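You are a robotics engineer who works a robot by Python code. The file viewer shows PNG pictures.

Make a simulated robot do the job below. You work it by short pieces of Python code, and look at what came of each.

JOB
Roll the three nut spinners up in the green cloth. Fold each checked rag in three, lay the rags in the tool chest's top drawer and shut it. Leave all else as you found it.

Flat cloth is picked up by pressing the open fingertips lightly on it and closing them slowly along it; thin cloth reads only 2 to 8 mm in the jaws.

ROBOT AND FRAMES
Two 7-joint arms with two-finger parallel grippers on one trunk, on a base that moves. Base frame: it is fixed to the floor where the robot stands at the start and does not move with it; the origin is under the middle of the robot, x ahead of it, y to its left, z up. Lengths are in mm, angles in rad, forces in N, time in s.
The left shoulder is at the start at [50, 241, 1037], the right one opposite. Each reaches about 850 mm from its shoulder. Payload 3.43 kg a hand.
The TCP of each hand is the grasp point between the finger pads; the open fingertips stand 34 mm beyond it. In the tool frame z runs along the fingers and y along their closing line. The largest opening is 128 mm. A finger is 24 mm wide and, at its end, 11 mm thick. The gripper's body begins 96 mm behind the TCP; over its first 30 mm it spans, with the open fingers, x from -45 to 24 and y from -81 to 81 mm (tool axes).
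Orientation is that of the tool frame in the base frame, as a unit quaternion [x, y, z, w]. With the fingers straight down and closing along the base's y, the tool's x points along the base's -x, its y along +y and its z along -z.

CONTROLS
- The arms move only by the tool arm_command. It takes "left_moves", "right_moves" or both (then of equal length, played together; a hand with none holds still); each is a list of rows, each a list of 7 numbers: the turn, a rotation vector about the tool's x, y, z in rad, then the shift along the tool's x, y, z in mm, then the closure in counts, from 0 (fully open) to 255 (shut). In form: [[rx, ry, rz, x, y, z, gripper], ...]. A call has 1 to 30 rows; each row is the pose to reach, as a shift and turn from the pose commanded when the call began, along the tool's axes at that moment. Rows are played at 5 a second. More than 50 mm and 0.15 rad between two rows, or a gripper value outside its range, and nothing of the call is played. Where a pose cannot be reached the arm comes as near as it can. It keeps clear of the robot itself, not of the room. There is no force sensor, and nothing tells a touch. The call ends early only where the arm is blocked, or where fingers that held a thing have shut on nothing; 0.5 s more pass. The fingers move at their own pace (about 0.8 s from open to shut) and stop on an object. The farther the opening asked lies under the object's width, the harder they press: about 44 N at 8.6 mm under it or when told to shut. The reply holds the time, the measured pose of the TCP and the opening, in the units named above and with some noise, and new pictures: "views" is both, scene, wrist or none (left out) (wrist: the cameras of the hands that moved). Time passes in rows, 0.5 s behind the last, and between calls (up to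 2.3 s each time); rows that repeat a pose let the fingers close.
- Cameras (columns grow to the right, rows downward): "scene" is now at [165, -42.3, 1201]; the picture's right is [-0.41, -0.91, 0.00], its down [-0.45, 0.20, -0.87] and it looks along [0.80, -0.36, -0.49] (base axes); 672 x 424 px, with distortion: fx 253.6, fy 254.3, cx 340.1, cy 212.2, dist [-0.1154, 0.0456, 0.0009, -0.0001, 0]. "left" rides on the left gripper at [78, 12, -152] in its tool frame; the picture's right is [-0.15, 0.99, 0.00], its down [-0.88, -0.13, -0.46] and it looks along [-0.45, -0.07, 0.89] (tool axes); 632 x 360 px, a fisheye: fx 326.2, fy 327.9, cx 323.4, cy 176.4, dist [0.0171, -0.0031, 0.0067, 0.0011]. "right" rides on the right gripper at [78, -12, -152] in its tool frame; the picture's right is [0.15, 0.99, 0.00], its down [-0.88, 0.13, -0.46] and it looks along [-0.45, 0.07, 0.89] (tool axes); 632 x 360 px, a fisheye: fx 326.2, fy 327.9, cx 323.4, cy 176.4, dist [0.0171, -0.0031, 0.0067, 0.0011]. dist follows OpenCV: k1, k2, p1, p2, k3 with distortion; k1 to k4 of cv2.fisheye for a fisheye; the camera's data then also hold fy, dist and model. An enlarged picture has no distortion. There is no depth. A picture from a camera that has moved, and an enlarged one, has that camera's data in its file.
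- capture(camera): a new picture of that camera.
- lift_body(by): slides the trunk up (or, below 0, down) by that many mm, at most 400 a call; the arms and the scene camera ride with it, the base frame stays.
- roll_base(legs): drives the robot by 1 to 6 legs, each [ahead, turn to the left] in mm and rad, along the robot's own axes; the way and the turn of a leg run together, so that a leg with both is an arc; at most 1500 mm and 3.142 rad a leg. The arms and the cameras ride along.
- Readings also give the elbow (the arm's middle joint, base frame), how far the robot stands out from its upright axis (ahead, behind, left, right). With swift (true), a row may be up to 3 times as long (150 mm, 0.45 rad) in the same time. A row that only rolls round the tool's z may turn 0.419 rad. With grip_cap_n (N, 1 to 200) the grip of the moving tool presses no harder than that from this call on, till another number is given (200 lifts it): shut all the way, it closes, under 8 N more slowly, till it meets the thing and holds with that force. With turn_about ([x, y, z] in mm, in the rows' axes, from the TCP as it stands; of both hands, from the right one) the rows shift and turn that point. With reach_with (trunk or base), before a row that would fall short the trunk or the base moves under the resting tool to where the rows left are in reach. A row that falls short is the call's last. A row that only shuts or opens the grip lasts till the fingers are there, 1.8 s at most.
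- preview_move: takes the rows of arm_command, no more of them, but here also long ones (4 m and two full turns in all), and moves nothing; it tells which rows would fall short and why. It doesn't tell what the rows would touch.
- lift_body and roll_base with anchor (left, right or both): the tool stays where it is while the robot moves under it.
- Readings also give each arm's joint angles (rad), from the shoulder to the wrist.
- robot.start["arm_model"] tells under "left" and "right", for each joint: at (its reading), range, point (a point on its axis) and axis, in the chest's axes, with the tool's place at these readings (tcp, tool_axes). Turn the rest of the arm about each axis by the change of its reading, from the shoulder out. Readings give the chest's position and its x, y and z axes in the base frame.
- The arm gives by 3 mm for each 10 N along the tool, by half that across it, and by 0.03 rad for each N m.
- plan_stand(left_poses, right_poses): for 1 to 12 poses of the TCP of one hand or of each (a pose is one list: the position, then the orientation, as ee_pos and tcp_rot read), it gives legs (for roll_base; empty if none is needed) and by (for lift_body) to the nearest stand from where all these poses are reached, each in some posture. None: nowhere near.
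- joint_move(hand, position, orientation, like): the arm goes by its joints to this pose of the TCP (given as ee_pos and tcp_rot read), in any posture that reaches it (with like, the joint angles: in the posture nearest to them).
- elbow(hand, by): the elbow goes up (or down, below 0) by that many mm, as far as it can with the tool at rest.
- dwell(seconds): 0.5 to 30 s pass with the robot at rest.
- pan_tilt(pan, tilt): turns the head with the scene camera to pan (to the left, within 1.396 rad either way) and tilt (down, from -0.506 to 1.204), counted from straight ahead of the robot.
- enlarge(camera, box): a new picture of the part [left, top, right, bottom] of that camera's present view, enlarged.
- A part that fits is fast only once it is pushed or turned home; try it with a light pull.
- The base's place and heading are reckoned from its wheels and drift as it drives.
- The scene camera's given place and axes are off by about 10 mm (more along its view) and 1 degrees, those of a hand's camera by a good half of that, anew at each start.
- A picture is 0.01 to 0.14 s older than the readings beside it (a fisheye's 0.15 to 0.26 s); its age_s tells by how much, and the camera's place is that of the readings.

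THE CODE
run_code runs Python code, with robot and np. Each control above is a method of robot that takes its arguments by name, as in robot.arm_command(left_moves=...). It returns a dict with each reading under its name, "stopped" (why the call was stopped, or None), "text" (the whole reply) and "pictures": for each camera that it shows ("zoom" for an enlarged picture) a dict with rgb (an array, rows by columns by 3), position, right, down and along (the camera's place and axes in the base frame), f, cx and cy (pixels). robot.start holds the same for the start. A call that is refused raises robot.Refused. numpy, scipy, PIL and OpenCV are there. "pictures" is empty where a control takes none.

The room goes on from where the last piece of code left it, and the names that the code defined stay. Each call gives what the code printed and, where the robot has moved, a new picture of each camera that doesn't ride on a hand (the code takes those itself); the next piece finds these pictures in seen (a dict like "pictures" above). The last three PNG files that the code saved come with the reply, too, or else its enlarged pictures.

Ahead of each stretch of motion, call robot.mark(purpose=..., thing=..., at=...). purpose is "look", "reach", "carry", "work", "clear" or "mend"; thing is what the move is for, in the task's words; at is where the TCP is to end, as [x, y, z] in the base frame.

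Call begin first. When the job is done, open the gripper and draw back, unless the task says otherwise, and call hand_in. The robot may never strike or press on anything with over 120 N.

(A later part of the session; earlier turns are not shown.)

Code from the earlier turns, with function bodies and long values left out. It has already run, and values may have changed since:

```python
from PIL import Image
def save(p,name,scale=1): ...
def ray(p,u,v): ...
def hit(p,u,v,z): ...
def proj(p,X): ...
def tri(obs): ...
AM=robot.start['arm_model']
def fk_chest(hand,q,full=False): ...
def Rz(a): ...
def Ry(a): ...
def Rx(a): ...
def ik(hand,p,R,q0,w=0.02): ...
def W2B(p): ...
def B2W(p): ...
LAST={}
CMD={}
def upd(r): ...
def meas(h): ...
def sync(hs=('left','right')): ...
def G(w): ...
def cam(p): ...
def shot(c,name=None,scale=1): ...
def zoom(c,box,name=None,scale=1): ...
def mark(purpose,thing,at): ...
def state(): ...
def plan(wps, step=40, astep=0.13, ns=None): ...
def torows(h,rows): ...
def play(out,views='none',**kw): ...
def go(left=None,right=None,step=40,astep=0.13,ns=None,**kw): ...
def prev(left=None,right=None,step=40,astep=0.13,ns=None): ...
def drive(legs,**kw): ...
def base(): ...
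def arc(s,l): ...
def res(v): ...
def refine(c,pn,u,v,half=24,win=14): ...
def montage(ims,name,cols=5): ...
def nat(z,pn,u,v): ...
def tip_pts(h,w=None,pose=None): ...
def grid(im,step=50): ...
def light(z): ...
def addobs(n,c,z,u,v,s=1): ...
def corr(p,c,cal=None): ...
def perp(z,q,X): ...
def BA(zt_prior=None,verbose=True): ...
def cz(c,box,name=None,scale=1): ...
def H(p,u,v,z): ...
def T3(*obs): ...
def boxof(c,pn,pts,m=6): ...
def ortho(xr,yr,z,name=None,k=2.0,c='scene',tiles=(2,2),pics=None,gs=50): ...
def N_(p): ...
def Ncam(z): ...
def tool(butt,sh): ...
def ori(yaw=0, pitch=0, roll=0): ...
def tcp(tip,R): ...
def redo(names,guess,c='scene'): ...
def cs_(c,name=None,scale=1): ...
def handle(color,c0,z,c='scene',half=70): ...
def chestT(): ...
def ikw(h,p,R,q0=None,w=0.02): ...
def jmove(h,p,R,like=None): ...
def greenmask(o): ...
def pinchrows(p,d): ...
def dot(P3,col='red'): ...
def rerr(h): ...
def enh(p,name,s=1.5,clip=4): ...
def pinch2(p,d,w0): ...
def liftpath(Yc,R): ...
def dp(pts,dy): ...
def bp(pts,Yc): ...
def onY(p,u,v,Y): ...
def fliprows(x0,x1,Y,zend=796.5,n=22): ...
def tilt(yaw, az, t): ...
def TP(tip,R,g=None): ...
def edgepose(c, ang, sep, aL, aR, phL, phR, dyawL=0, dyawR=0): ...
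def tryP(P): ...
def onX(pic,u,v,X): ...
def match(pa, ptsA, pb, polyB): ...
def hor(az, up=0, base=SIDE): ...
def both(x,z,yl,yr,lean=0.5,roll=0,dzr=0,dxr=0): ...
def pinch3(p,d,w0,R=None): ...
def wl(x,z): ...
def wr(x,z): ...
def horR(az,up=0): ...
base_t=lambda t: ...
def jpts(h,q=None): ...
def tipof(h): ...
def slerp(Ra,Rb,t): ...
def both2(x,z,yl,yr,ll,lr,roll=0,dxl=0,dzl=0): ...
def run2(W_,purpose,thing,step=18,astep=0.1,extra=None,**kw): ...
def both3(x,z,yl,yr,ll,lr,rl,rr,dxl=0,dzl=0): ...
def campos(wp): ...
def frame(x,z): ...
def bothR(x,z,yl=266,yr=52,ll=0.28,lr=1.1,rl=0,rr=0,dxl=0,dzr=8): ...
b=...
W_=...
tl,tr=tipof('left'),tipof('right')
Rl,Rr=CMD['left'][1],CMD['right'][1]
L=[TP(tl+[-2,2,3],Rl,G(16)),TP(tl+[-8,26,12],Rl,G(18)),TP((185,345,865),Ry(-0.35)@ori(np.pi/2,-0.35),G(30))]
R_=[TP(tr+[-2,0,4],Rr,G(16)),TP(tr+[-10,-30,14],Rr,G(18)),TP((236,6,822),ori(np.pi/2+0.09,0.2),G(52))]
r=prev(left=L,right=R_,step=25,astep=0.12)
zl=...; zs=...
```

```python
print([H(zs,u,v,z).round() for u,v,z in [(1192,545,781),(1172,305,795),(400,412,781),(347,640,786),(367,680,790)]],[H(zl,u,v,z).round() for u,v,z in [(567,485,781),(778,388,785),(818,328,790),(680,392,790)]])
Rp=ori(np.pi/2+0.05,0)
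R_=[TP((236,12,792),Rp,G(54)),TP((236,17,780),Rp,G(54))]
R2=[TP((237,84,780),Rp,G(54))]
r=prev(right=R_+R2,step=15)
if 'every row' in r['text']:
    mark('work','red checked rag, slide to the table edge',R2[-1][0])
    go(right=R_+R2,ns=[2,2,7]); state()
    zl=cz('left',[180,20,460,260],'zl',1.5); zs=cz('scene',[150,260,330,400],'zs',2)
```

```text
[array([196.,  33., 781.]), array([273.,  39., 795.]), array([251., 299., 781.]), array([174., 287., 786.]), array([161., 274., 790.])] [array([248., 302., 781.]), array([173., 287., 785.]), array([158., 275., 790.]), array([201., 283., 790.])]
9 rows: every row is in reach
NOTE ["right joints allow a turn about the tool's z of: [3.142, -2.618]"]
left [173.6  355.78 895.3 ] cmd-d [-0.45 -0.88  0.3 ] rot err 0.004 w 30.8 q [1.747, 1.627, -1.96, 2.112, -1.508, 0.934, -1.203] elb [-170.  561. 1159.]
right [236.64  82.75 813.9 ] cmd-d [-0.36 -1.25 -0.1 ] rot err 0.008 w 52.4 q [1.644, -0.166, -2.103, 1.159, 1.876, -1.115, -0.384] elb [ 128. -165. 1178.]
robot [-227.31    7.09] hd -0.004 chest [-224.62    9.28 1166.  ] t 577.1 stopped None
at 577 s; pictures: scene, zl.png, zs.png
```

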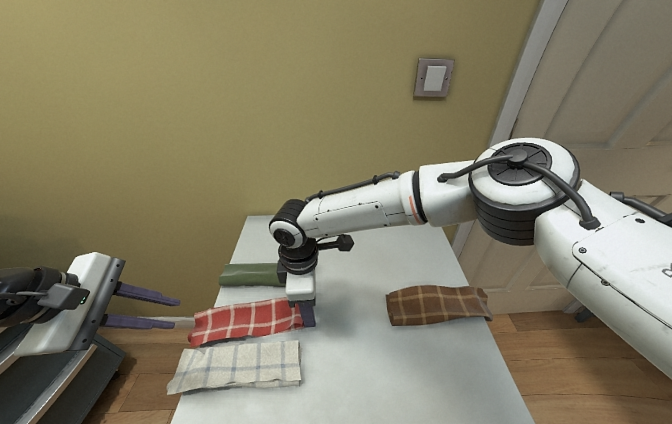

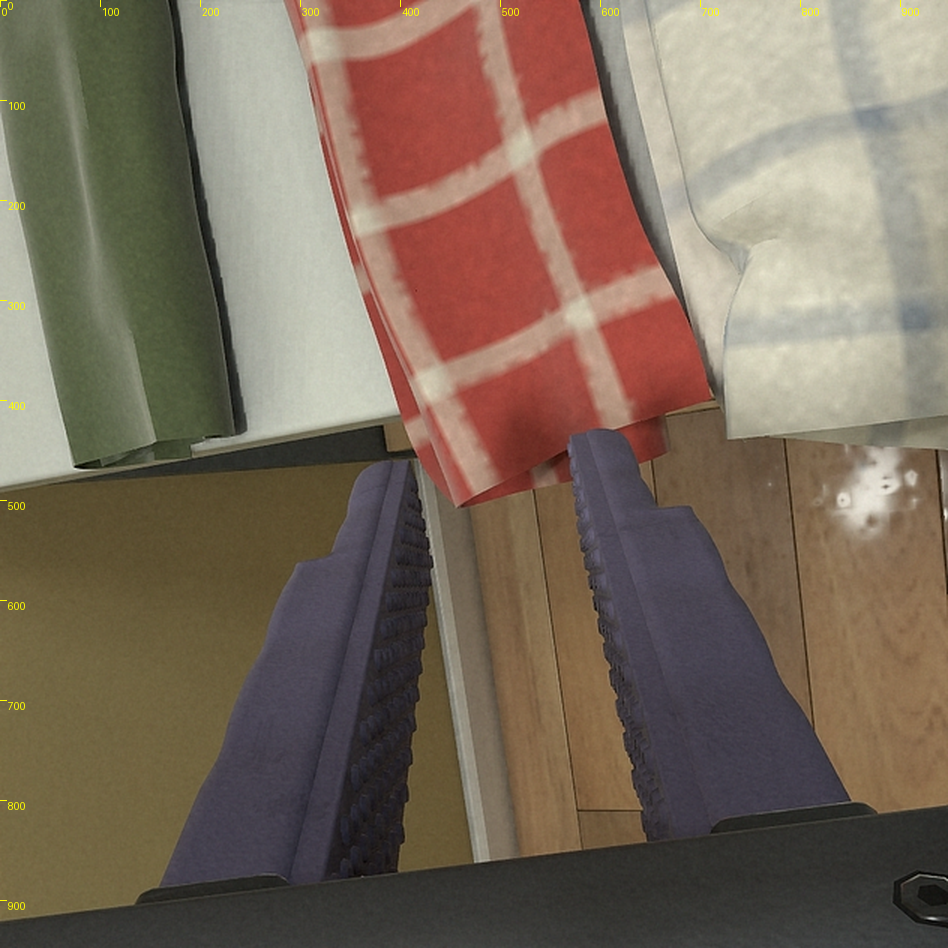

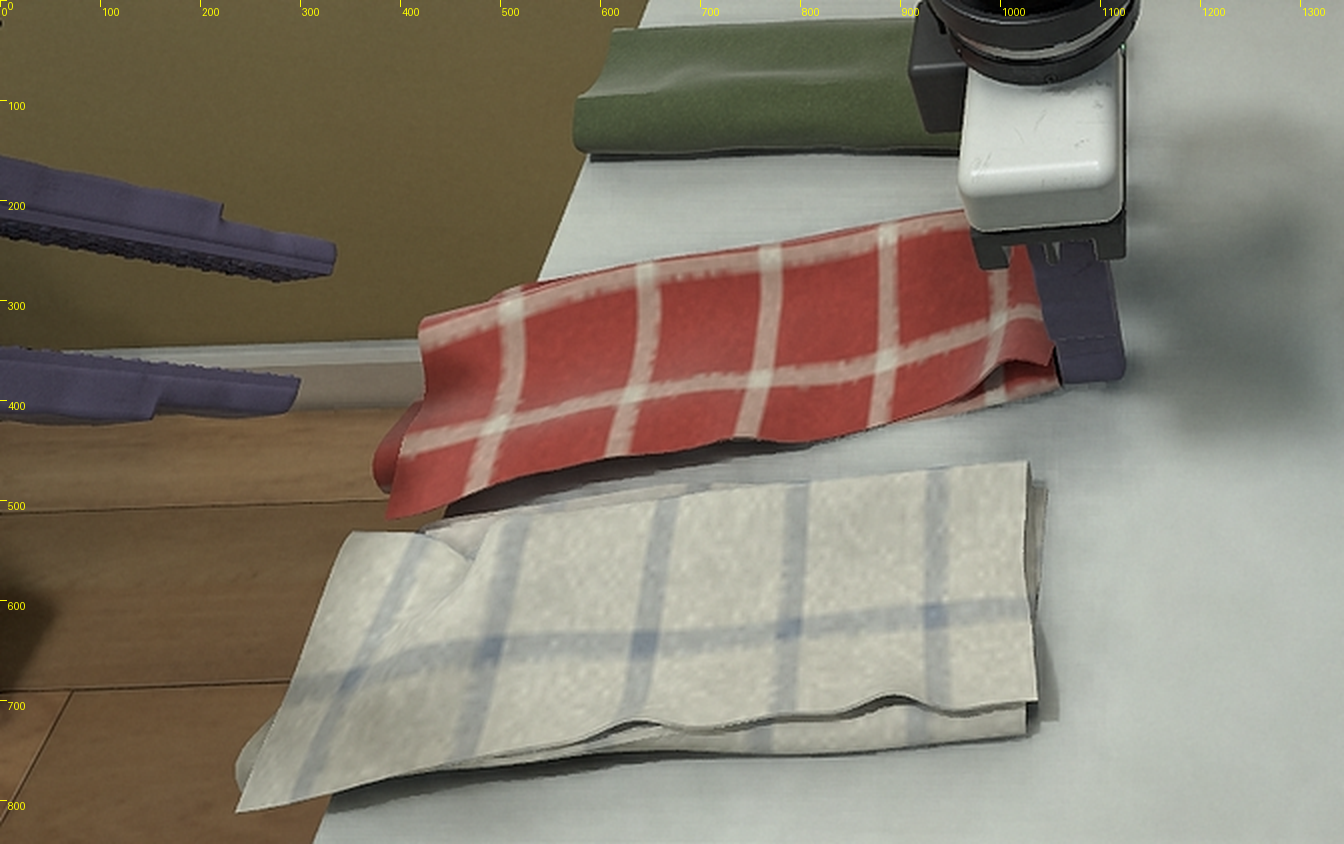

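```python
R_=[TP((237,70,787),Rp,G(54)),TP((225,10,850),ori(np.pi/2+0.3,0.15),G(50)),TP((205,-130,920),ori(np.pi/2+0.8,0.1),G(45))]
r=prev(right=R_,step=40)
if 'every row' in r['text']:
    mark('clear','red checked rag',R_[-1][0])
    go(right=R_,step=40); state()
mark('look','tool chest, top drawer',CMD['left'][0])
r=robot.pan_tilt(pan=1.3,tilt=0.45); upd(r)
a=cs_('scene','a',2)
```

```text
8 rows: every row is in reach
NOTE ["right joints allow a turn about the tool's z of: [4.538, -1.745]"]
left [173.67 356.09 895.2 ] cmd-d [-0.38 -0.57  0.2 ] rot err 0.006 w 30.8 q [1.747, 1.627, -1.96, 2.112, -1.508, 0.934, -1.204] elb [-170.  561. 1159.]
right [ 206.43 -133.16  953.9 ] cmd-d [-1.   -0.8   0.07] rot err 0.005 w 45.2 q [1.944, 0.632, -1.974, 1.817, 1.922, -1.304, -1.3] elb [  70. -401. 1254.]
robot [-227.32    7.18] hd -0.004 chest [-224.44    9.5  1166.3 ] t 579.3 stopped None
at 581 s; pictures: scene, a.png
```

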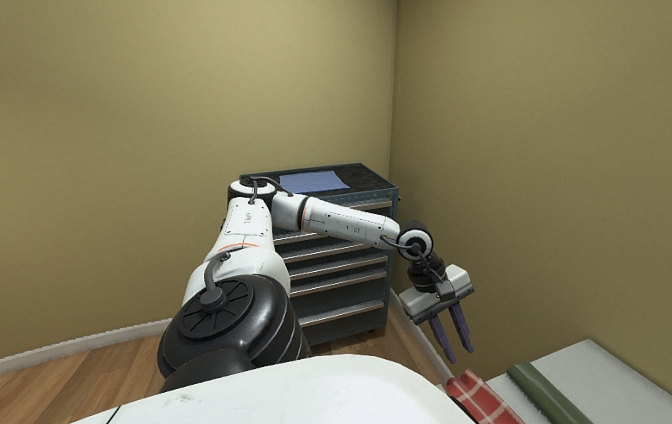

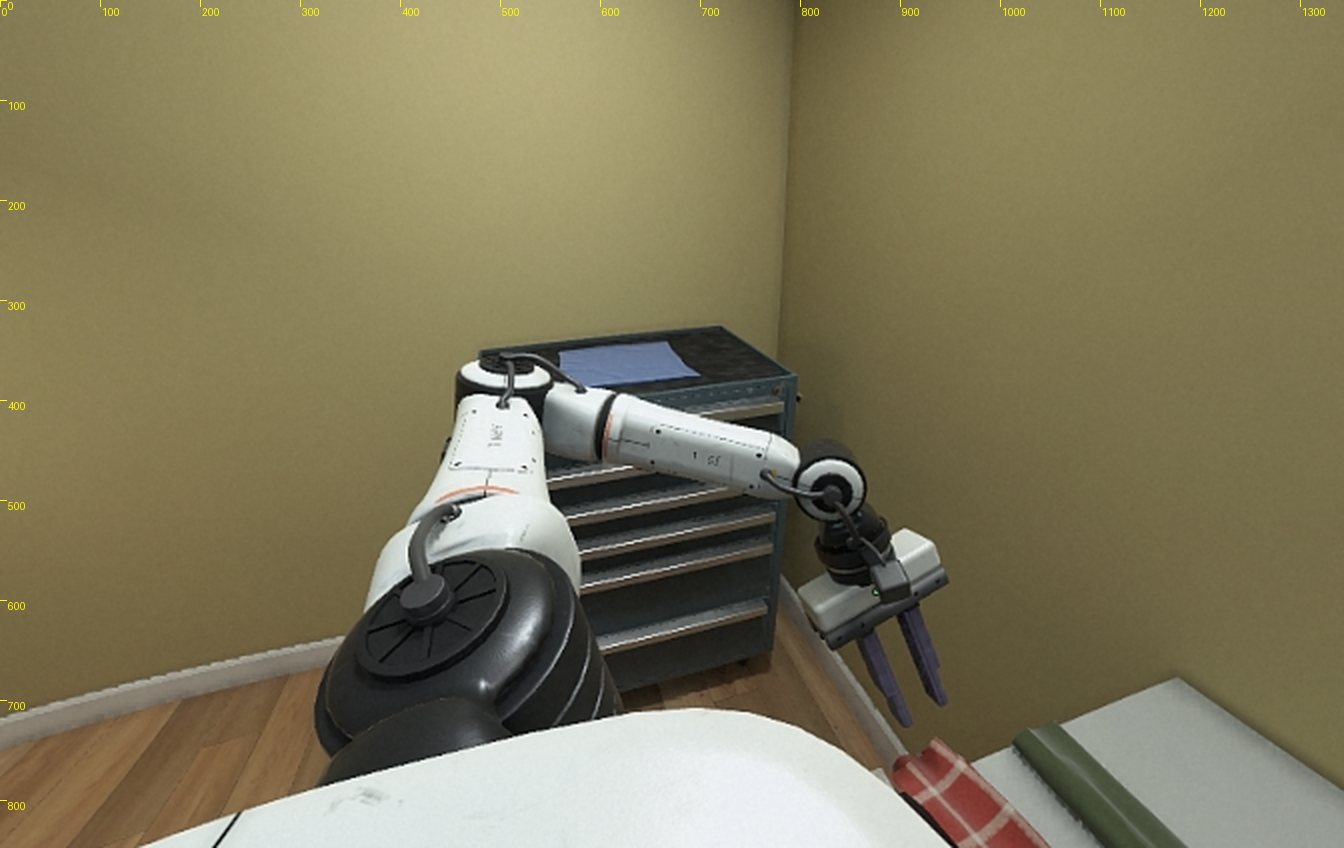

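```python
zs=cz('scene',[335,170,415,235],'zs',2)
im=Image.fromarray(b['rgb'] if 'rgb' in b else b['raw']['rgb']).crop((255,150,465,215)).resize((1260,390),Image.LANCZOS); grid(im,100).save('bb.png')
print(b['position'] if 'position' in b else b.keys())
```

```text
[ 289.4  -127.69  868.79]
at 581 s; pictures: zs.png, bb.png
```

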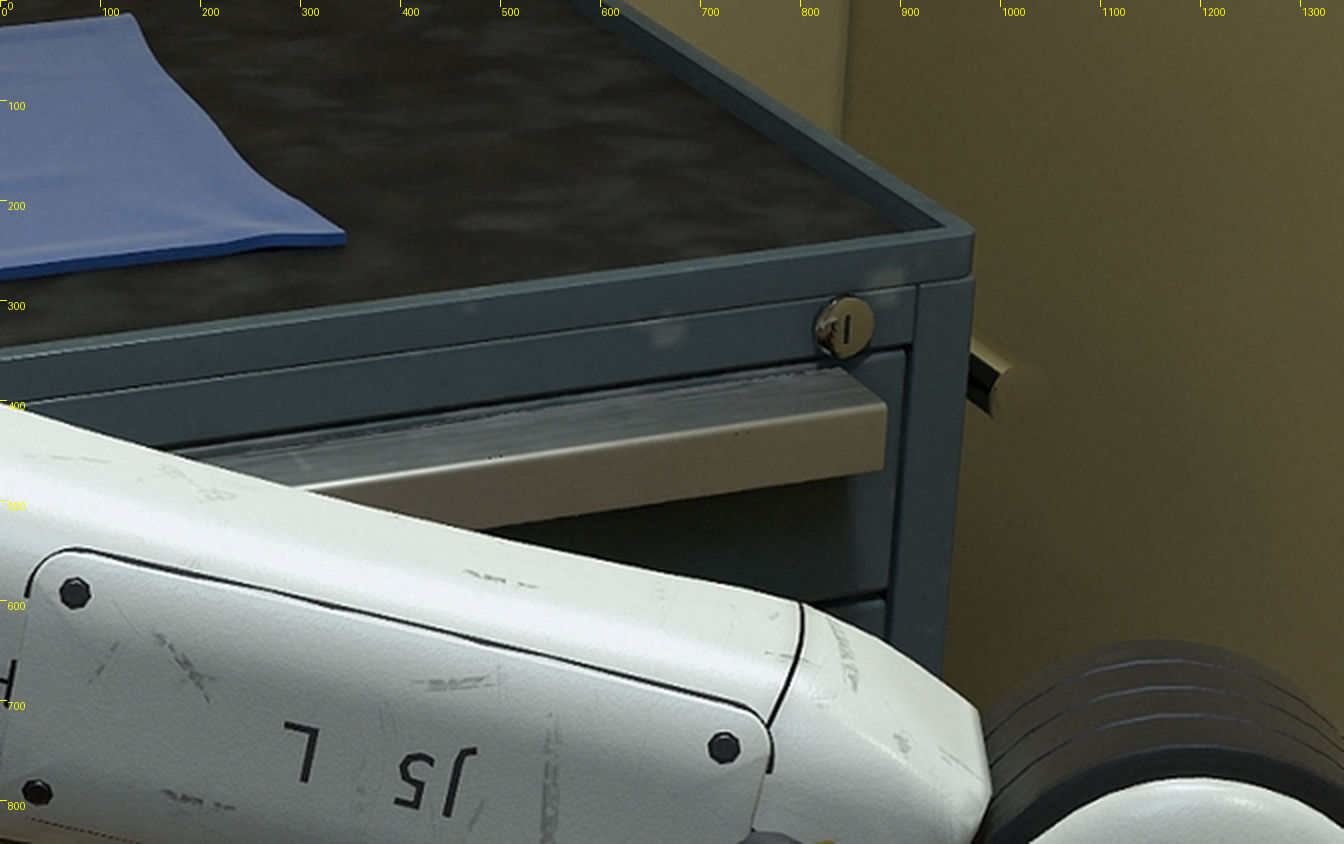

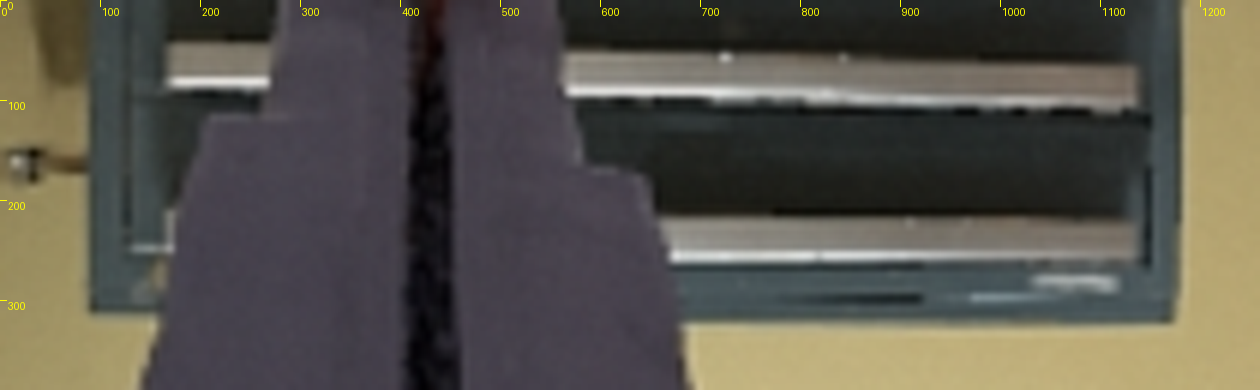

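```python
def bb(u,v): return (b,((u+.5)/6+255)*1.5-.5,((v+.5)/6+150)*1.5-.5)
print('chest top right',T3((zs,973,232),bb(90,312)))
print('rail right bottom',T3((zs,884,468),bb(167,210)))
print('rail right top',T3((zs,886,405),bb(165,252)))
P=T3((zs,886,405),bb(165,252))[0]
print('rail back', H(zs,840,367,P[2]), 'rail top edge left part',H(zs,305,488,P[2]))
print('rail left end',onY(*bb(1135,260),P[1]),onY(*bb(1135,220),P[1]),'2nd rail top',onY(*bb(1137,108),P[1]),'chest left top',onY(*bb(1172,322),P[1]+30))
```

```text
chest top right (array([ 409.26, 1028.94,  968.85]), [0.9, 0.9])
rail right bottom (array([361.06, 989.47, 905.83]), [0.0, 0.0])
rail right top (array([361.08, 990.  , 928.99]), [1.1, 1.1])
rail back [ 360.6  1023.48  928.99] rail top edge left part [157.88 986.5  928.99]
rail left end [-223.71  990.    927.64] [-222.93  990.    903.22] 2nd rail top [-222.8   990.    834.93] chest left top [-265.37 1020.    968.35]
at 581 s; pictures: none, as the robot has not moved
```

```python
def YZ(ang,cs=1,az=0):
    # fingers in the Y-Z plane: ang=0 down, +pi/2 toward +Y, -pi/2 toward -Y; camera toward cs*X
    return Rz(az)@frame((cs,0,0),(0,np.sin(ang),-np.cos(ang)))
print(tipof('left'),CMD['left'][1].round(2))
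for cs in (1,-1):
    L=[TP((120,560,905),slerp(CMD['left'][1],YZ(0.5,cs),0.8)),TP((20,780,915),YZ(1.15,cs)),TP((-60,920,917),YZ(np.pi/2,cs)),TP((-60,1012,917),YZ(np.pi/2,cs)),TP((-60,680,917),YZ(np.pi/2,cs))]
    r=prev(left=L,step=45)
    L+=[TP((-20,600,900),YZ(0.8,cs)),TP((100,450,860),YZ(-0.5,cs)),TP((170,370,850),YZ(-np.pi/2,cs,0.26))]
    r=prev(left=L,step=45)
```

```text
[185. 345. 865.] [[-0.12 -0.94  0.32]
 [-0.94  0.   -0.34]
 [ 0.32 -0.34 -0.88]]
45 rows: left hand would fall short: row 16, 17, 18, 19, 20, 21, 22, 23, 30 (row 16: joint 1, 5 at its end (1 is at the shoulder); short by 28.0 mm and 0.0 rad; another posture of the arm reaches the last pose; with reach_with the robot looks for a place from which the rows are in reach)
60 rows: left hand would fall short: row 13, 14 (row 13: joint 1, 5 at its end (1 is at the shoulder); short by 44.0 mm and 0.0 rad; another posture of the arm reaches the last pose; with reach_with the robot looks for a place from which the rows are in reach)
46 rows: left hand would fall short: row 17, 18, 19, 20, 21, 22, 23, 30 (row 17: joint 1, 5 at its end (1 is at the shoulder); short by 44.0 mm and 0.0 rad; another posture of the arm reaches the last pose; with reach_with the robot looks for a place from which the rows are in reach)
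61 rows: left hand would fall short: row 13, 14, 18, 25, 26, 27, 28, 29, 30 (row 13: joint 1, 5 at its end (1 is at the shoulder); short by 44.0 mm and 0.0 rad; another posture of the arm reaches the last pose; with reach_with the robot looks for a place from which the rows are in reach)
at 581 s; pictures: scene
```

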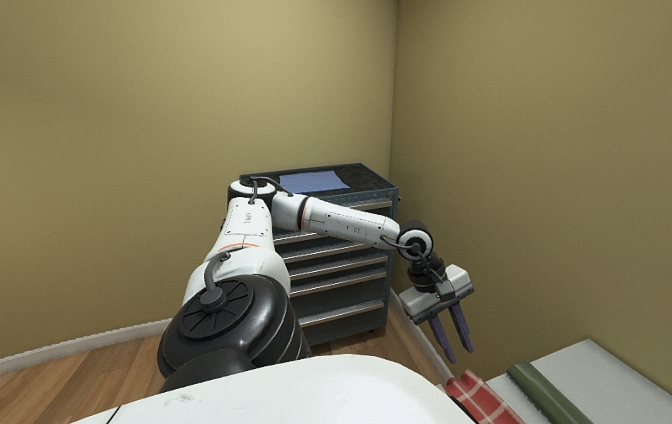

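```python
rng=np.random.default_rng(0)
def sols(h,tip,R,dz=0,n=60,show=6):
    c,C=chestT(); c=c+np.array([0,0,dz]); lo,hi=np.array(AM[h]['range']).T; out=[]
    for i in range(n):
        q,e1,e2=ik(h,C.T@(tcp(tip,R)-c),C.T@R,lo+(hi-lo)*rng.uniform(0.1,0.9,7),0.002)
        if e1<1.5 and e2<0.01:
            m=np.min(np.minimum(q-lo,hi-q)); el=C@fk_chest(h,q,True)[2][3]+c; out.append((m,q,el))
    out.sort(key=lambda t:-t[0]); keep=[]
    for m,q,el in out:
        if all(np.abs(q-k[1]).max()>0.7 for k in keep): keep.append((m,q,el))
    for m,q,el in keep[:show]: print('   m %.2f'%m,q.round(2),'elb',el.round())
    return keep
print(np.array(AM['left']['range']).round(2).tolist())
for cs in (1,-1):
    for nm,tip,R in [('rail',(0,1012,917),YZ(np.pi/2,cs)),('pulled',(0,690,917),YZ(np.pi/2,cs)),('lay',(-50,760,865),YZ(0.65,cs)),('clamp',(205,318,783),YZ(-np.pi/2,cs,0.26))]:
        print(cs,nm); sols('left',tip,R,dz=-66,n=40,show=5)
```

```text
[[-1.15, 2.97], [-0.4, 2.57], [-2.57, 2.57], [0.03, 2.51], [-2.86, 2.86], [-2.01, 2.01], [-3.0, 3.0]]
1 rail
   m 0.98 [ 0.69  0.6   1.51  1.01 -0.86 -0.07  1.77] elb [-16. 442. 913.]
   m 0.98 [ 0.75  0.6   1.56  1.01 -0.23 -0.04  1.06] elb [ -7. 441. 921.]
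   m 0.96 [ 0.79  0.6   1.6   1.01  0.52 -0.05  0.24] elb [ -0. 442. 927.]
   m 0.89 [ 0.42  0.65  1.25  1.01  1.97  0.28 -0.64] elb [-72. 452. 887.]
   m 0.74 [ 1.02  0.63  1.83  1.01  1.18 -0.22 -0.78] elb [ 29. 448. 971.]
1 pulled
   m 0.28 [-0.12 -0.11  0.77  2.23  2.01  0.92 -0.65] elb [-197.  230.  791.]
   m 0.28 [-0.12 -0.11  0.77  2.23 -1.13 -0.91  2.49] elb [-195.  229.  791.]
   m 0.14 [-0.74  0.87  0.36  2.23  2.46  1.86  0.05] elb [-291.  491.  943.]
   m 0.02 [-0.75  2.07 -0.36  2.23  0.51 -1.99 -1.76] elb [ -63.  526. 1191.]
   m 0.00 [-0.73  2.04 -0.37  2.23 -2.65  2.    1.35] elb [ -69.  529. 1188.]
1 lay
   m 0.53 [ 1.07  0.28  1.43  1.98  2.27  1.44 -2.09] elb [ 84. 355. 961.]
   m 0.53 [ 1.18  0.27  1.48  1.98 -0.93 -1.35  0.98] elb [ 99. 351. 991.]
   m 0.53 [ 2.34  0.42  1.91  1.98 -1.14 -0.31  0.21] elb [  28.  394. 1288.]
   m 0.37 [ 1.41  2.19 -1.57  1.98 -2.2   1.32 -0.07] elb [-335.  514. 1126.]
   m 0.25 [ 0.41  2.31 -1.22  1.98 -1.97  0.75  0.29] elb [-246.  491. 1283.]
1 clamp
   m 0.51 [ 0.56  1.13 -1.22  1.02  0.02  1.5  -0.7 ] elb [-87. 522. 977.]
   m 0.48 [ 0.98  1.13 -1.92  1.02  0.35  1.53 -0.88] elb [ -52.  522. 1011.]
   m 0.45 [ 0.2   0.95 -0.44  1.02 -0.45  1.55 -0.45] elb [-119.  498.  921.]
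   m 0.23 [ 0.15  0.87 -0.24  1.02  2.53 -1.6   2.77] elb [-124.  484.  902.]
   m 0.18 [ 1.1   1.1  -2.14  1.02 -2.68 -1.56  2.2 ] elb [ -39.  519. 1020.]
-1 rail
   m 0.98 [-0.12  0.9   0.75  1.01 -0.8  -0.69 -0.08] elb [-180.  501.  917.]
   m 0.98 [ 0.71  0.6   1.53  1.01 -0.73 -0.06 -1.53] elb [-13. 442. 915.]
   m 0.97 [ 0.23  1.6  -1.08  1.01  0.02 -0.99  0.83] elb [-162.  561. 1094.]
   m 0.83 [0.62 0.61 1.45 1.01 2.03 0.12 2.13] elb [-29. 443. 904.]
   m 0.77 [ 0.99  1.6  -1.8   1.01 -0.   -0.99  0.81] elb [-166.  561. 1090.]
-1 pulled
   m 0.28 [-0.23  0.02  0.67  2.23  2.04  1.07  2.59] elb [-230.  269.  795.]
   m 0.28 [-0.27  0.06  0.64  2.23 -1.09 -1.12 -0.53] elb [-239.  282.  798.]
   m 0.19 [-0.94  2.37 -0.38  2.23  0.76 -1.79  1.66] elb [  14.  471. 1213.]
   m 0.18 [ 1.65 -0.09  2.39  2.23  1.13 -0.93  2.26] elb [ 136.  235. 1111.]
   m 0.15 [-0.89  2.29 -0.37  2.23 -2.45  1.85 -1.55] elb [  -7.  489. 1210.]
-1 lay
   m 0.53 [1.23 0.27 1.5  1.98 2.19 1.31 0.95] elb [ 104.  350. 1003.]
   m 0.53 [ 1.09  0.28  1.44  1.98 -0.88 -1.42 -2.1 ] elb [ 87. 354. 966.]
   m 0.49 [ 2.47  0.46  1.94  1.98  2.16  0.2  -0.03] elb [  -1.  405. 1307.]
   m 0.37 [ 1.34  2.19 -1.54  1.98  0.97 -1.28 -0.05] elb [-333.  514. 1138.]
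   m 0.28 [ 2.69  0.54  1.97  1.98  0.27 -0.11  1.72] elb [ -53.  425. 1327.]
-1 clamp
   m 0.51 [ 0.47  1.11 -1.05  1.02 -0.07  1.5   2.49] elb [-94. 520. 967.]
   m 0.43 [ 1.1   1.1  -2.13  1.02  0.46  1.56  2.2 ] elb [ -39.  519. 1020.]
   m 0.30 [ 0.13  0.72  0.05  1.02  2.27 -1.7  -0.26] elb [-124.  456.  872.]
   m 0.25 [ 1.17  1.08 -2.27  1.02 -2.61 -1.57 -0.97] elb [ -31.  516. 1025.]
   m 0.00 [ 0.29  1.03 -0.68  1.02  2.86 -1.52 -0.54] elb [-110.  510.  942.]
at 581 s; pictures: none, as the robot has not moved
```

```python
print(B2W(np.array([0,0,0.])),LAST['stands out'],LAST['trunk travel left (down, up)']); print(chestT())
def solsAt(h,tip,R,st,seed=None,n=25,show=3,lab=''):
    x,y,hd,z=st; C=Rz(hd); c=np.array([x,y,z]); lo,hi=np.array(AM[h]['range']).T; out=[]
    for i in range(n):
        q0=np.array([1.5,1.0,-1.9,1.6,-1.0,1.1,0.]) if seed is None else np.array(seed,float)
        q0=np.clip(q0+rng.normal(0,0.5 if i else 0,7),lo+.05,hi-.05)
        q,e1,e2=ik(h,C.T@(tcp(tip,R)-c),C.T@R,q0,0.004)
        if e1<1.5 and e2<0.01:
            m=np.min(np.minimum(q-lo,hi-q)); P=fk_chest(h,q,True)[2]; out.append((m,q,C@P[3]+c,C@P[5]+c))
    out.sort(key=lambda t:-t[0]); keep=[]
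    for o in out:
        if all(np.abs(o[1]-k[1]).max()>0.6 for k in keep): keep.append(o)
    print(lab,'NONE' if not keep else '')
    for m,q,el,w in keep[:show]: print('   m %.2f'%m,q.round(2),'elb',el.round(),'wr',w.round())
def AZ(az,ang,cs):
    # fingers toward azimuth az, ang from vertical (pi/2 level); closing axis in that vertical plane; camera to the left (cs=1) or right (-1)
    return Rz(az)@frame((0,cs,0),(np.sin(ang),0,-np.cos(ang)))
st=(-340,330,0.6,1080)
for cs in (1,-1):
    print('== cs',cs)
    solsAt('left',(30,1012,917),AZ(1.05,np.pi/2,cs),st,lab='rail')
    solsAt('left',(30,720,917),AZ(1.05,np.pi/2,cs),st,lab='pulled')
    solsAt('left',(205,322,783),AZ(-1.1,np.pi/2,cs),st,lab='clamp red')
    solsAt('left',(150,890,1080),AZ(0,0.6,cs),st,lab='hang')
    solsAt('left',(-70,890,865),AZ(0,0.8,cs),st,lab='lay end')
    solsAt('right',(150,790,1080),AZ(0.2,0.7,cs),st,lab='R hang')
```

```text
[-315.91  300.56    0.  ] [530.0, 280.0, 610.0, 480.0] [-338.0, 63.0]
(array([-224.42,    9.3 , 1166.3 ]), array([[ 1.,  0.,  0.],
       [-0.,  1.,  0.],
       [ 0.,  0.,  1.]]))
== cs 1
rail 
   m 0.80 [ 0.7   0.71 -0.9   1.71 -0.58 -1.21 -0.1 ] elb [-403.  808.  900.] wr [-104.  778.  917.]
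   m 0.70 [ 0.39  0.3  -0.3   1.71 -0.78 -0.89 -0.55] elb [-376.  702.  812.] wr [-104.  778.  917.]
   m 0.64 [ 1.14  0.83 -1.51  1.71 -0.38 -1.37  0.22] elb [-388.  850.  986.] wr [-104.  778.  917.]
pulled 
   m 0.41 [ 0.27  0.01 -0.94  1.95 -1.28 -1.51 -0.52] elb [-349.  600.  785.] wr [-104.  486.  917.]
   m 0.21 [ 0.04 -0.2  -0.74  1.95  1.67  1.2   2.56] elb [-370.  512.  779.] wr [-104.  486.  917.]
   m 0.05 [ 2.01 -0.35 -2.51  1.95 -2.17  1.9  -1.87] elb [-148.  610. 1187.] wr [-104.  486.  917.]
clamp red 
   m 0.18 [ 0.97 -0.22 -1.57  0.57 -0.09  0.89 -0.54] elb [-183.  623.  911.] wr [ 82. 563. 783.]
   m 0.14 [ 0.82 -0.26 -1.09  0.57 -0.71  0.95 -0.37] elb [-197.  604.  885.] wr [ 82. 563. 783.]
   m 0.11 [ 1.16 -0.29 -2.24  0.57 -2.37 -0.96  2.35] elb [-159.  621.  953.] wr [ 82. 563. 783.]
hang 
   m 0.63 [ 2.05  0.37 -1.87  0.67 -1.02  1.28  1.26] elb [-269.  784. 1213.] wr [  -2.  890. 1303.]
   m 0.55 [ 1.86  0.37 -1.26  0.67 -1.57  1.46  1.31] elb [-254.  794. 1170.] wr [  -2.  890. 1303.]
lay end 
   m 0.56 [ 1.03  1.43 -1.07  1.95 -1.55  0.77  1.43] elb [-560.  841. 1057.] wr [-264.  890. 1053.]
   m 0.56 [ 1.6   1.45 -1.69  1.95 -1.5   0.69  1.42] elb [-559.  842. 1079.] wr [-264.  890. 1053.]
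R hang NONE
== cs -1
rail 
   m 0.30 [ 0.7   0.71 -0.9   1.71  2.56  1.21 -0.1 ] elb [-403.  808.  900.] wr [-104.  778.  917.]
   m 0.18 [ 1.28  0.82 -1.71  1.72 -0.31 -1.4  -2.83] elb [-378.  855. 1013.] wr [-104.  778.  917.]
   m 0.00 [ 1.34  0.82 -1.79  1.72  2.86  1.42  0.36] elb [-374.  857. 1025.] wr [-104.  778.  917.]
pulled 
   m 0.27 [ 0.47  0.13 -1.12  1.95  2.02  1.74 -0.43] elb [-324.  659.  808.] wr [-104.  486.  917.]
   m 0.05 [ 1.96 -0.29 -2.47  1.95 -2.24  1.96  1.23] elb [-149.  630. 1177.] wr [-104.  486.  917.]
clamp red 
   m 0.18 [ 0.97 -0.22 -1.57  0.57 -0.09  0.89  2.6 ] elb [-183.  623.  911.] wr [ 83. 563. 783.]
   m 0.14 [ 1.13 -0.27 -2.1   0.57  0.6   0.93  2.4 ] elb [-164.  624.  944.] wr [ 83. 563. 783.]
   m 0.13 [ 1.14 -0.27 -2.14  0.57 -2.49 -0.94 -0.76] elb [-162.  623.  947.] wr [ 83. 563. 783.]
hang 
   m 0.63 [ 2.04  0.37 -1.82  0.67  2.08 -1.29  1.26] elb [-268.  786. 1209.] wr [  -2.  890. 1303.]
   m 0.63 [ 2.03  0.37 -1.78  0.67 -1.1   1.3  -1.87] elb [-268.  787. 1206.] wr [  -2.  890. 1303.]
   m 0.52 [ 1.84  0.36 -1.18  0.67  1.5  -1.49  1.31] elb [-252.  793. 1165.] wr [  -2.  890. 1303.]
lay end 
   m 0.56 [ 1.09  1.44 -1.14  1.95 -1.54  0.76 -1.71] elb [-560.  841. 1060.] wr [-264.  890. 1053.]
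   m 0.56 [ 1.65  1.45 -1.74  1.95 -1.49  0.68 -1.72] elb [-559.  842. 1081.] wr [-264.  890. 1053.]
R hang NONE
at 581 s; pictures: none, as the robot has not moved
```

```python
R0=CMD['left'][1]
for cs in (1,-1):
  for azd,X,ang in [(55,20,np.pi/2),(60,-40,1.4),(45,40,np.pi/2),(70,-100,1.35)]:
    az=np.radians(azd); Rg=AZ(az,ang,cs); dz_=Rg[:,2]
    tg=np.array([X,1010,917.])
    Rm=AZ(az*0.3,0.7,cs)
    L=[TP((150,560,900),slerp(R0,Rm,0.8)),TP(tg-200*dz_+[30,-30,0],slerp(Rm,Rg,0.7)),TP(tg-70*dz_,Rg),TP(tg,Rg),TP(tg+[0,-300,0],Rg)]
    print(cs,azd,X,ang,end=' '); r=prev(left=L,step=45)
```

```text
1 55 20 1.5707963267948966 52 rows: left hand would fall short: row 14, 15, 16, 17, 18, 19, 20, 21, 22, 23, 24, 25, 26, 27, 28, 29, 30 (row 14: joint 5, 7 at its end (1 is at the shoulder); short by 34.0 mm and 0.087 rad; another posture of the arm reaches the last pose; with reach_with the robot looks for a place from which the rows are in reach)
1 60 -40 1.4 53 rows: left hand would fall short: row 15, 16, 17, 18, 19, 20, 21, 22, 23, 24, 25, 26, 27, 28, 29, 30 (row 15: joint 5, 7 at its end (1 is at the shoulder); short by 56.0 mm and 0.122 rad; another posture of the arm reaches the last pose; with reach_with the robot looks for a place from which the rows are in reach)
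1 45 40 1.5707963267948966 53 rows: left hand would fall short: row 14, 15, 16, 17, 18, 19, 20, 21, 22, 23, 24, 25, 26, 27, 28, 29, 30 (row 14: joint 5, 7 at its end (1 is at the shoulder); short by 22.0 mm and 0.052 rad; another posture of the arm reaches the last pose; with reach_with the robot looks for a place from which the rows are in reach)
1 70 -100 1.35 52 rows: left hand would fall short: row 14, 15, 16, 17, 18, 19, 20, 21, 22, 23, 24, 25, 26, 27, 28, 29, 30 (row 14: joint 2, 5 at its end (1 is at the shoulder); short by 10.0 mm and 0.017 rad; another posture of the arm reaches the last pose; with reach_with the robot looks for a place from which the rows are in reach)
-1 55 20 1.5707963267948966 37 rows: every row is in reach
-1 60 -40 1.4 38 rows: every row is in reach
-1 45 40 1.5707963267948966 38 rows: left hand would fall short: row 10, 11, 12, 14, 15, 16, 17, 18, 19, 20, 21, 22, 23, 24, 26, 27, 28, 29, 30 (row 10: joint 2, 7 at its end (1 is at the shoulder); short by 25.0 mm and 0.07 rad; another posture of the arm reaches the last pose; with reach_with the robot looks for a place from which the rows are in reach)
-1 70 -100 1.35 39 rows: every row is in reach
at 581 s; pictures: scene
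```

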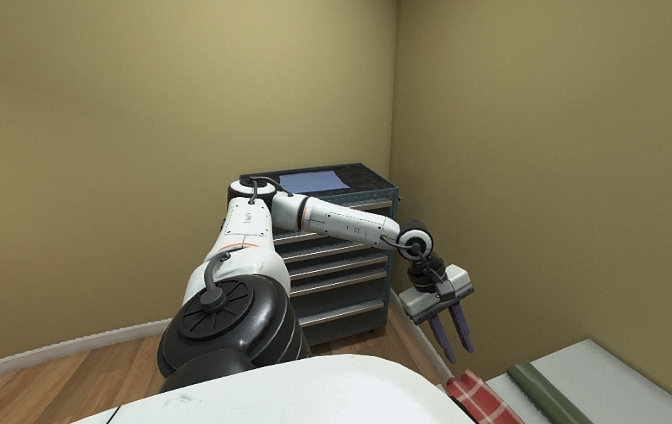

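```python
cs=-1
for azd,X in [(72,-70),(80,-100),(65,-30)]:
    az=np.radians(azd); Rg=AZ(az,np.pi/2,cs); dz_=Rg[:,2]
    tg=np.array([X,1012,917.]); Rm=AZ(az*0.3,0.7,cs)
    L=[TP((160,560,905),slerp(R0,Rm,0.8)),TP(tg-200*dz_+[50,-30,0],slerp(Rm,Rg,0.7)),TP(tg-70*dz_,Rg),TP(tg,Rg),TP(tg+[0,-300,0],Rg)]
    print(azd,X,end=' '); r=prev(left=L,step=45)
    L+=[TP(tg+[0,-345,0],Rg),TP((110,560,900),AZ(0,1.3,cs)),TP((170,420,800),AZ(-1.15,np.pi/2,cs)),TP((205,320,783),AZ(-1.15,np.pi/2,cs))]
    r=prev(left=L,step=45)
```

```text
72 -70 37 rows: every row is in reach
52 rows: every row is in reach
80 -100 38 rows: every row is in reach
54 rows: left hand would fall short: row 17, 18 (row 17: joint 6 at its end (1 is at the shoulder); short by 42.0 mm and 0.0 rad; another posture of the arm reaches the last pose; with reach_with the robot looks for a place from which the rows are in reach)
65 -30 37 rows: every row is in reach
51 rows: every row is in reach
at 581 s; pictures: scene
```

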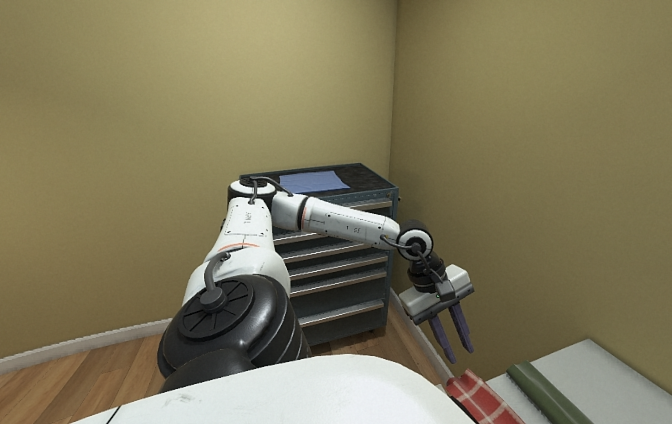

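```python
az=np.radians(68); Rg=AZ(az,np.pi/2,-1); dz_=Rg[:,2]
tg=np.array([-50,1012,917.]); Rm=AZ(az*0.3,0.7,-1)
L=[TP((160,560,905),slerp(R0,Rm,0.8),G(40)),TP(tg-200*dz_+[50,-30,0],slerp(Rm,Rg,0.7),G(52)),TP(tg-85*dz_,Rg,G(56))]
r=prev(left=L,step=45)
if 'every row' in r['text']:
    mark('reach','tool chest, top drawer rail',tcp(tg,Rg))
    go(left=L,step=45); state(); print(jpts('left').round())
    c=cs_('left','c',2); a=cs_('scene','a',2)
```

```text
16 rows: left hand would fall short: row 10, 11, 12, 13, 14, 15, 16 (row 10: joint 2, 5 at its end (1 is at the shoulder); short by 10.0 mm and 0.035 rad; another posture of the arm reaches the last pose; with reach_with the robot looks for a place from which the rows are in reach)
at 581 s; pictures: scene
```

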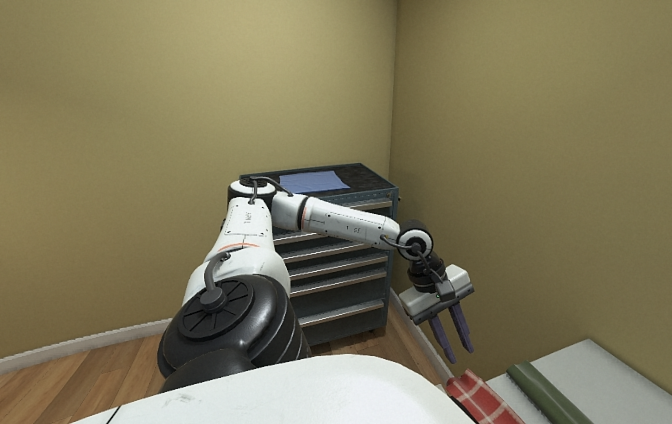

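```python
st=(-224.4,9.3,-0.004,1166)
def chain(h,poses,q0,st,w=0.03,show=True):
    x,y,hd,z=st; C=Rz(hd); c=np.array([x,y,z]); q=np.array(q0,float); lo,hi=np.array(AM[h]['range']).T
    for i,(tip,R) in enumerate(poses):
        for ww in (w,w/5): q,e1,e2=ik(h,C.T@(tcp(tip,R)-c),C.T@R,q,ww)
        P=fk_chest(h,q,True)[2]
        if show: print('  ',np.round(tip),'e %.1f %.3f'%(e1,e2),q.round(2),'elb',(C@P[3]+c).round())
    return q
for cs in (1,-1):
    print('== cs',cs)
    Rg=AZ(np.radians(68),np.pi/2,cs)
    for sg in (1,-1):
        solsAt('left',(-50,1012,917),Rg,st,seed=[1.4,1.4,-1.9,0.9,0 if sg<0 else -2.5,sg*0.5,0],lab='rail',n=20,show=4)
    solsAt('left',(-50,712,917),Rg,st,seed=[1.4,1.6,-1.9,1.9,0,-1,0],lab='pulled',n=20,show=4)
    solsAt('left',(205,320,783),AZ(-1.15,np.pi/2,cs),st,lab='clamp',n=15)
    solsAt('left',(-100,780,870),AZ(1.4,0.65,cs),st,lab='lay',n=20,show=4)
```

```text
== cs 1
rail 
   m 0.84 [-0.08  1.55 -1.4   0.88 -0.49 -0.93  1.78] elb [-171.  560. 1139.] wr [-151.  762.  917.]
   m 0.52 [ 0.53  1.55 -2.05  0.88 -0.46 -0.93  1.8 ] elb [-167.  560. 1139.] wr [-151.  762.  917.]
   m 0.24 [ 2.65  2.32 -2.17  0.88 -2.07 -0.19  1.38] elb [-256.  488.  984.] wr [-151.  762.  917.]
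   m 0.03 [ 2.93  2.42 -1.87  0.88 -0.89  0.16 -0.29] elb [-212.  469.  949.] wr [-151.  762.  917.]
rail 
   m 0.84 [ 0.16  1.55 -1.66  0.88 -0.48 -0.93  1.79] elb [-169.  560. 1139.] wr [-151.  762.  917.]
   m 0.20 [ 0.83  1.54 -2.36  0.88 -0.45 -0.94  1.81] elb [-164.  560. 1139.] wr [-151.  762.  917.]
   m 0.09 [ 2.37  2.16 -2.48  0.88 -1.42 -0.43  1.24] elb [-274.  516. 1039.] wr [-151.  762.  917.]
pulled 
   m 0.20 [ 1.01  1.84 -2.36  2.14 -0.57 -1.8   1.14] elb [-237.  553. 1190.] wr [-151.  462.  917.]
clamp 
   m 0.58 [ 0.3   1.   -0.95  0.92 -0.02  1.43 -0.79] elb [-108.  502.  995.] wr [ 95. 566. 783.]
   m 0.55 [ 0.62  1.05 -1.59  0.92  0.36  1.46 -0.96] elb [ -73.  509. 1026.] wr [ 95. 566. 783.]
lay 
   m 0.30 [ 0.47  2.27 -1.56  1.93 -2.41  0.43 -2.67] elb [-256.  501. 1330.] wr [-128.  619. 1085.]
   m 0.30 [ 0.43  2.27 -1.55  1.93  0.71 -0.41  0.52] elb [-249.  501. 1334.] wr [-128.  619. 1085.]
   m 0.19 [ 1.54  2.37 -1.83  1.93 -2.29  1.    2.81] elb [-382.  481. 1167.] wr [-128.  619. 1085.]
   m 0.01 [ 0.07  2.29 -1.45  1.93 -2.85  0.3  -2.01] elb [-184.  497. 1354.] wr [-128.  619. 1085.]
== cs -1
rail 
   m 0.84 [-0.28  1.55 -1.19  0.88 -0.49 -0.92 -1.36] elb [-172.  560. 1139.] wr [-151.  762.  917.]
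   m 0.36 [ 0.68  1.54 -2.2   0.88 -0.46 -0.93 -1.34] elb [-166.  560. 1139.] wr [-151.  762.  917.]
   m 0.21 [ 2.73  2.36 -2.09  0.88 -2.5  -0.13 -1.48] elb [-246.  482.  972.] wr [-151.  762.  917.]
rail 
   m 0.67 [ 0.39  0.72  1.89  0.88  1.11 -0.61 -0.15] elb [-96. 469. 960.] wr [-151.  762.  917.]
   m 0.58 [ 0.47  1.55 -1.98  0.88 -0.47 -0.93 -1.34] elb [-167.  560. 1139.] wr [-151.  762.  917.]
   m 0.24 [ 2.51  2.25 -2.32  0.88  1.47  0.3   1.23] elb [-269.  501. 1010.] wr [-151.  762.  917.]
   m 0.21 [ 2.73  2.36 -2.1   0.88  0.69  0.14  1.63] elb [-247.  482.  973.] wr [-151.  762.  917.]
pulled 
   m 0.20 [ 1.02  1.84 -2.36  2.14 -0.57 -1.8  -2.  ] elb [-238.  553. 1190.] wr [-151.  462.  917.]
   m 0.12 [ 0.31  1.75 -1.77  2.14 -0.44 -1.89 -1.84] elb [-187.  559. 1199.] wr [-151.  462.  917.]
   m 0.07 [-0.09 -0.33  1.41  2.14  0.82 -0.32  0.82] elb [-198.  169.  867.] wr [-151.  462.  917.]
clamp 
   m 0.51 [ 0.79  1.03 -1.92  0.92  0.55  1.5   2.09] elb [ -53.  506. 1038.] wr [ 95. 566. 783.]
   m 0.39 [ 0.91  1.   -2.18  0.92 -2.44 -1.54 -1.11] elb [ -35.  502. 1046.] wr [ 95. 566. 783.]
lay 
   m 0.28 [ 0.92  2.29 -1.69  1.93 -2.26  0.65  0.06] elb [-324.  498. 1278.] wr [-128.  619. 1085.]
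   m 0.13 [ 1.85  2.44 -1.87  1.93 -2.36  1.18 -0.52] elb [-386.  466. 1098.] wr [-128.  619. 1085.]
at 581 s; pictures: none, as the robot has not moved
```

```python
mark('look','brown checked rag',CMD['right'][0])
r=robot.pan_tilt(pan=-0.35,tilt=0.75); upd(r)
a=cs_('scene','a',2); b=cs_('right','b',1.5)
st=(-224.4,9.3,-0.004,1100)
for cs in (1,-1):
    print('== cs',cs)
    solsAt('right',(235,-320,778),AZ(1.3,np.pi/2,cs),st,seed=[0.8,1.0,-1.6,1.0,0.2,1.5,0.7*cs],lab='clamp',n=20)
    solsAt('right',(150,-250,1100),AZ(0.3,0.7,cs),st,lab='carry',n=20)
```

```text
== cs 1
clamp 
   m 0.38 [ 0.71  1.   -1.35  0.75  0.05  1.63  2.47] elb [ -53. -483.  963.] wr [ 163. -580.  778.]
   m 0.34 [ 0.99  0.98 -1.99  0.75  0.44  1.66  2.31] elb [ -24. -481.  991.] wr [ 163. -580.  778.]
carry 
   m 0.15 [ 1.46  1.22 -0.44  2.36 -1.37  1.85 -0.75] elb [ -60. -520. 1105.] wr [ -16. -301. 1306.]
   m 0.15 [ 2.55  1.4  -1.64  2.36 -1.26  1.53 -0.83] elb [-135. -534. 1159.] wr [ -16. -301. 1306.]
   m 0.15 [ 1.99  1.38 -1.04  2.36 -1.3   1.64 -0.8 ] elb [-111. -533. 1140.] wr [ -16. -301. 1306.]
== cs -1
clamp 
   m 0.38 [ 0.69  1.   -1.3   0.75  0.02  1.62 -0.66] elb [ -55. -482.  961.] wr [ 163. -580.  778.]
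   m 0.34 [ 0.43  0.89 -0.6   0.75 -0.46  1.67 -0.47] elb [ -75. -466.  921.] wr [ 163. -580.  778.]
   m 0.33 [ 1.03  0.98 -2.06  0.75  0.49  1.67 -0.85] elb [ -20. -480.  994.] wr [ 163. -580.  778.]
carry 
   m 0.15 [ 1.73  1.33 -0.76  2.36  1.82 -1.7  -0.79] elb [ -94. -531. 1128.] wr [ -16. -301. 1307.]
   m 0.15 [ 0.57  2.4   0.04  2.36 -0.77  0.84  1.86] elb [-283. -440. 1304.] wr [ -16. -301. 1307.]
   m 0.15 [ 2.75  1.4  -1.85  2.36 -1.25  1.5   2.3 ] elb [-144. -534. 1165.] wr [ -16. -301. 1307.]
at 583 s; pictures: scene, a.png, b.png
```

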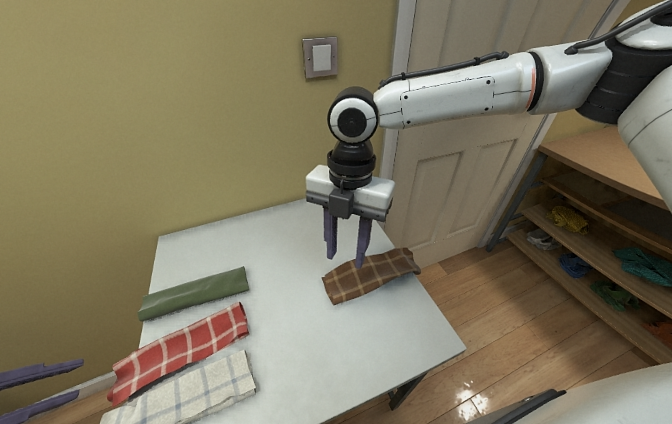

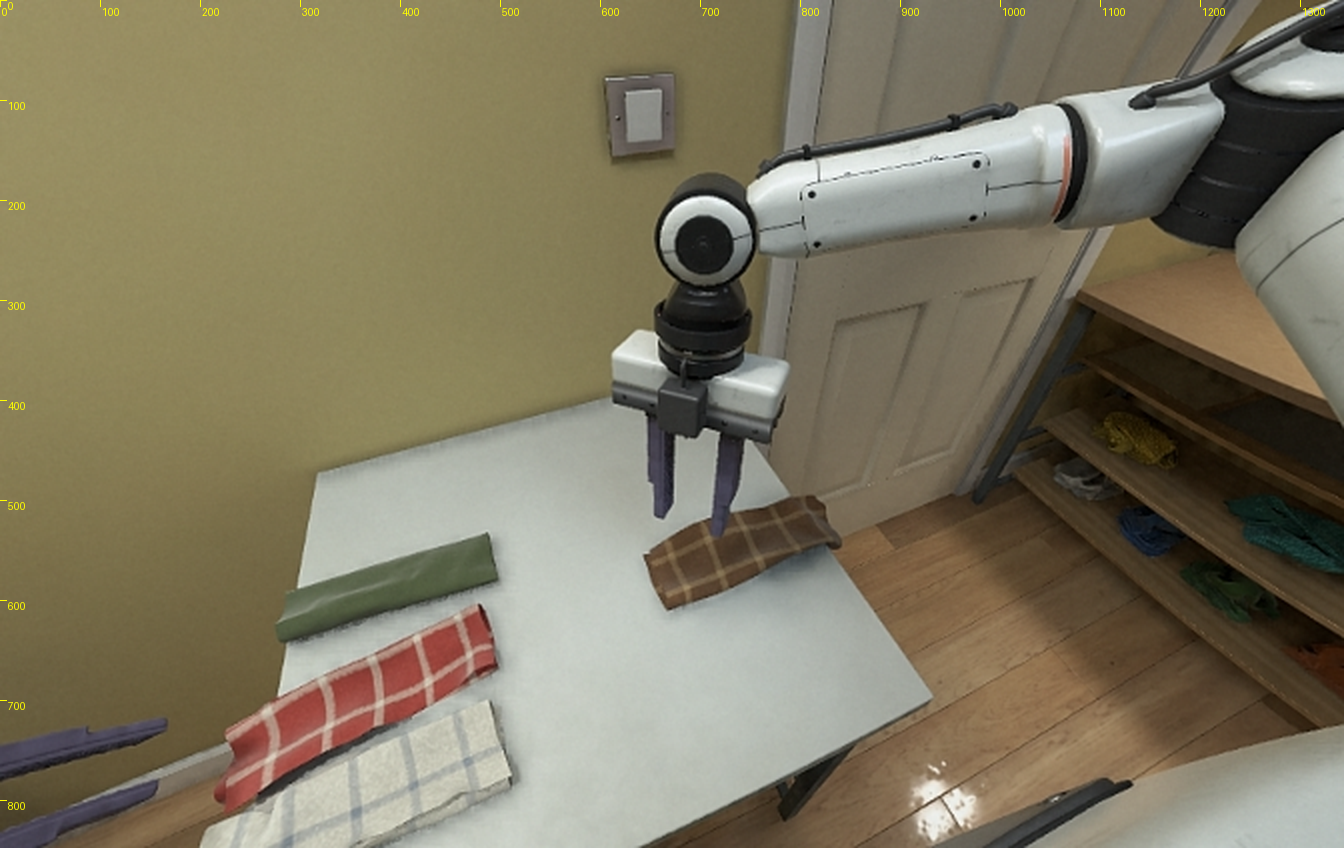

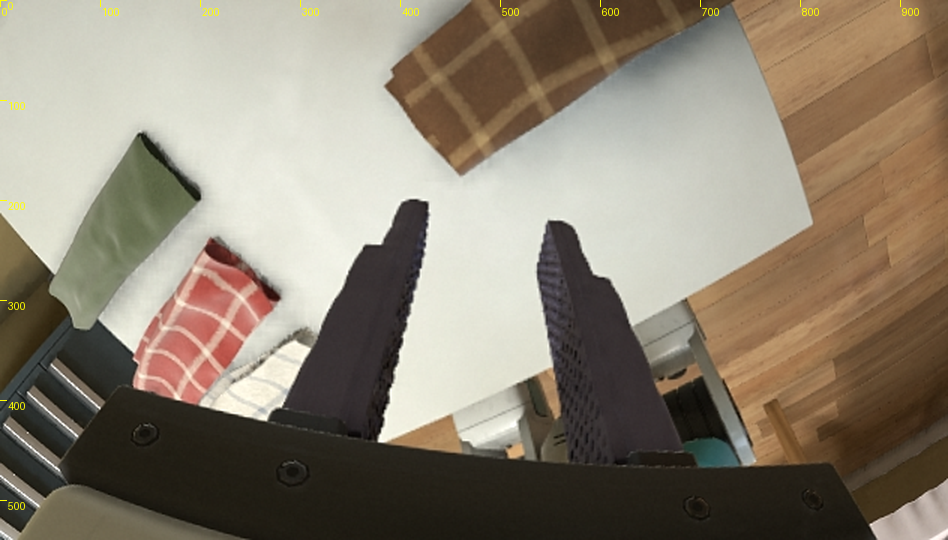

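```python
Rl0=CMD['left'][1]; Rr0=CMD['right'][1]
Rlt=AZ(-0.65,1.25,1)
L=[TP((215,350,950),slerp(Rl0,Rlt,0.5),G(45)),TP((270,290,1030),Rlt,G(56))]
r=prev(left=L,step=45)
Rc=AZ(1.3,np.pi/2,-1)
for mid in [(230,-330,930)]:
    R_=[TP(mid,slerp(Rr0,Rc,0.5),G(56)),TP((210,-410,880),Rc,G(60))]
    r=prev(right=R_,step=45)
st=(-224.4,9.3,-0.004,1166)
solsAt('right',(210,-410,880),Rc,st,seed=[0.8,1.0,-1.6,1.0,2.6,-1.5,-2.5],lab='flipped',n=20)
solsAt('right',(210,-410,880),Rc,st,seed=[0.8,1.0,-1.6,1.0,0.2,1.5,-.7],lab='plain',n=20)
solsAt('right',(210,-410,880),AZ(1.3,np.pi/2,1),st,seed=[0.8,1.0,-1.6,1.0,2.6,-1.5,-0.5],lab='flipped other side',n=20)
```

```text
20 rows: every row is in reach
14 rows: right hand would fall short: row 12, 13, 14 (row 12: joint 6, 7 at its end (1 is at the shoulder); short by 9.0 mm and 0.052 rad; another posture of the arm reaches the last pose; with reach_with the robot looks for a place from which the rows are in reach)
flipped NONE
plain 
   m 0.00 [ 0.78  0.94 -1.33  0.3   0.01  2.01 -0.6 ] elb [ -33. -472. 1029.] wr [ 137. -670.  880.]
flipped other side 
   m 0.00 [ 0.71  0.93 -0.96  0.31  2.86 -2.01 -0.55] elb [ -38. -471. 1022.] wr [ 137. -670.  880.]
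at 583 s; pictures: scene
```

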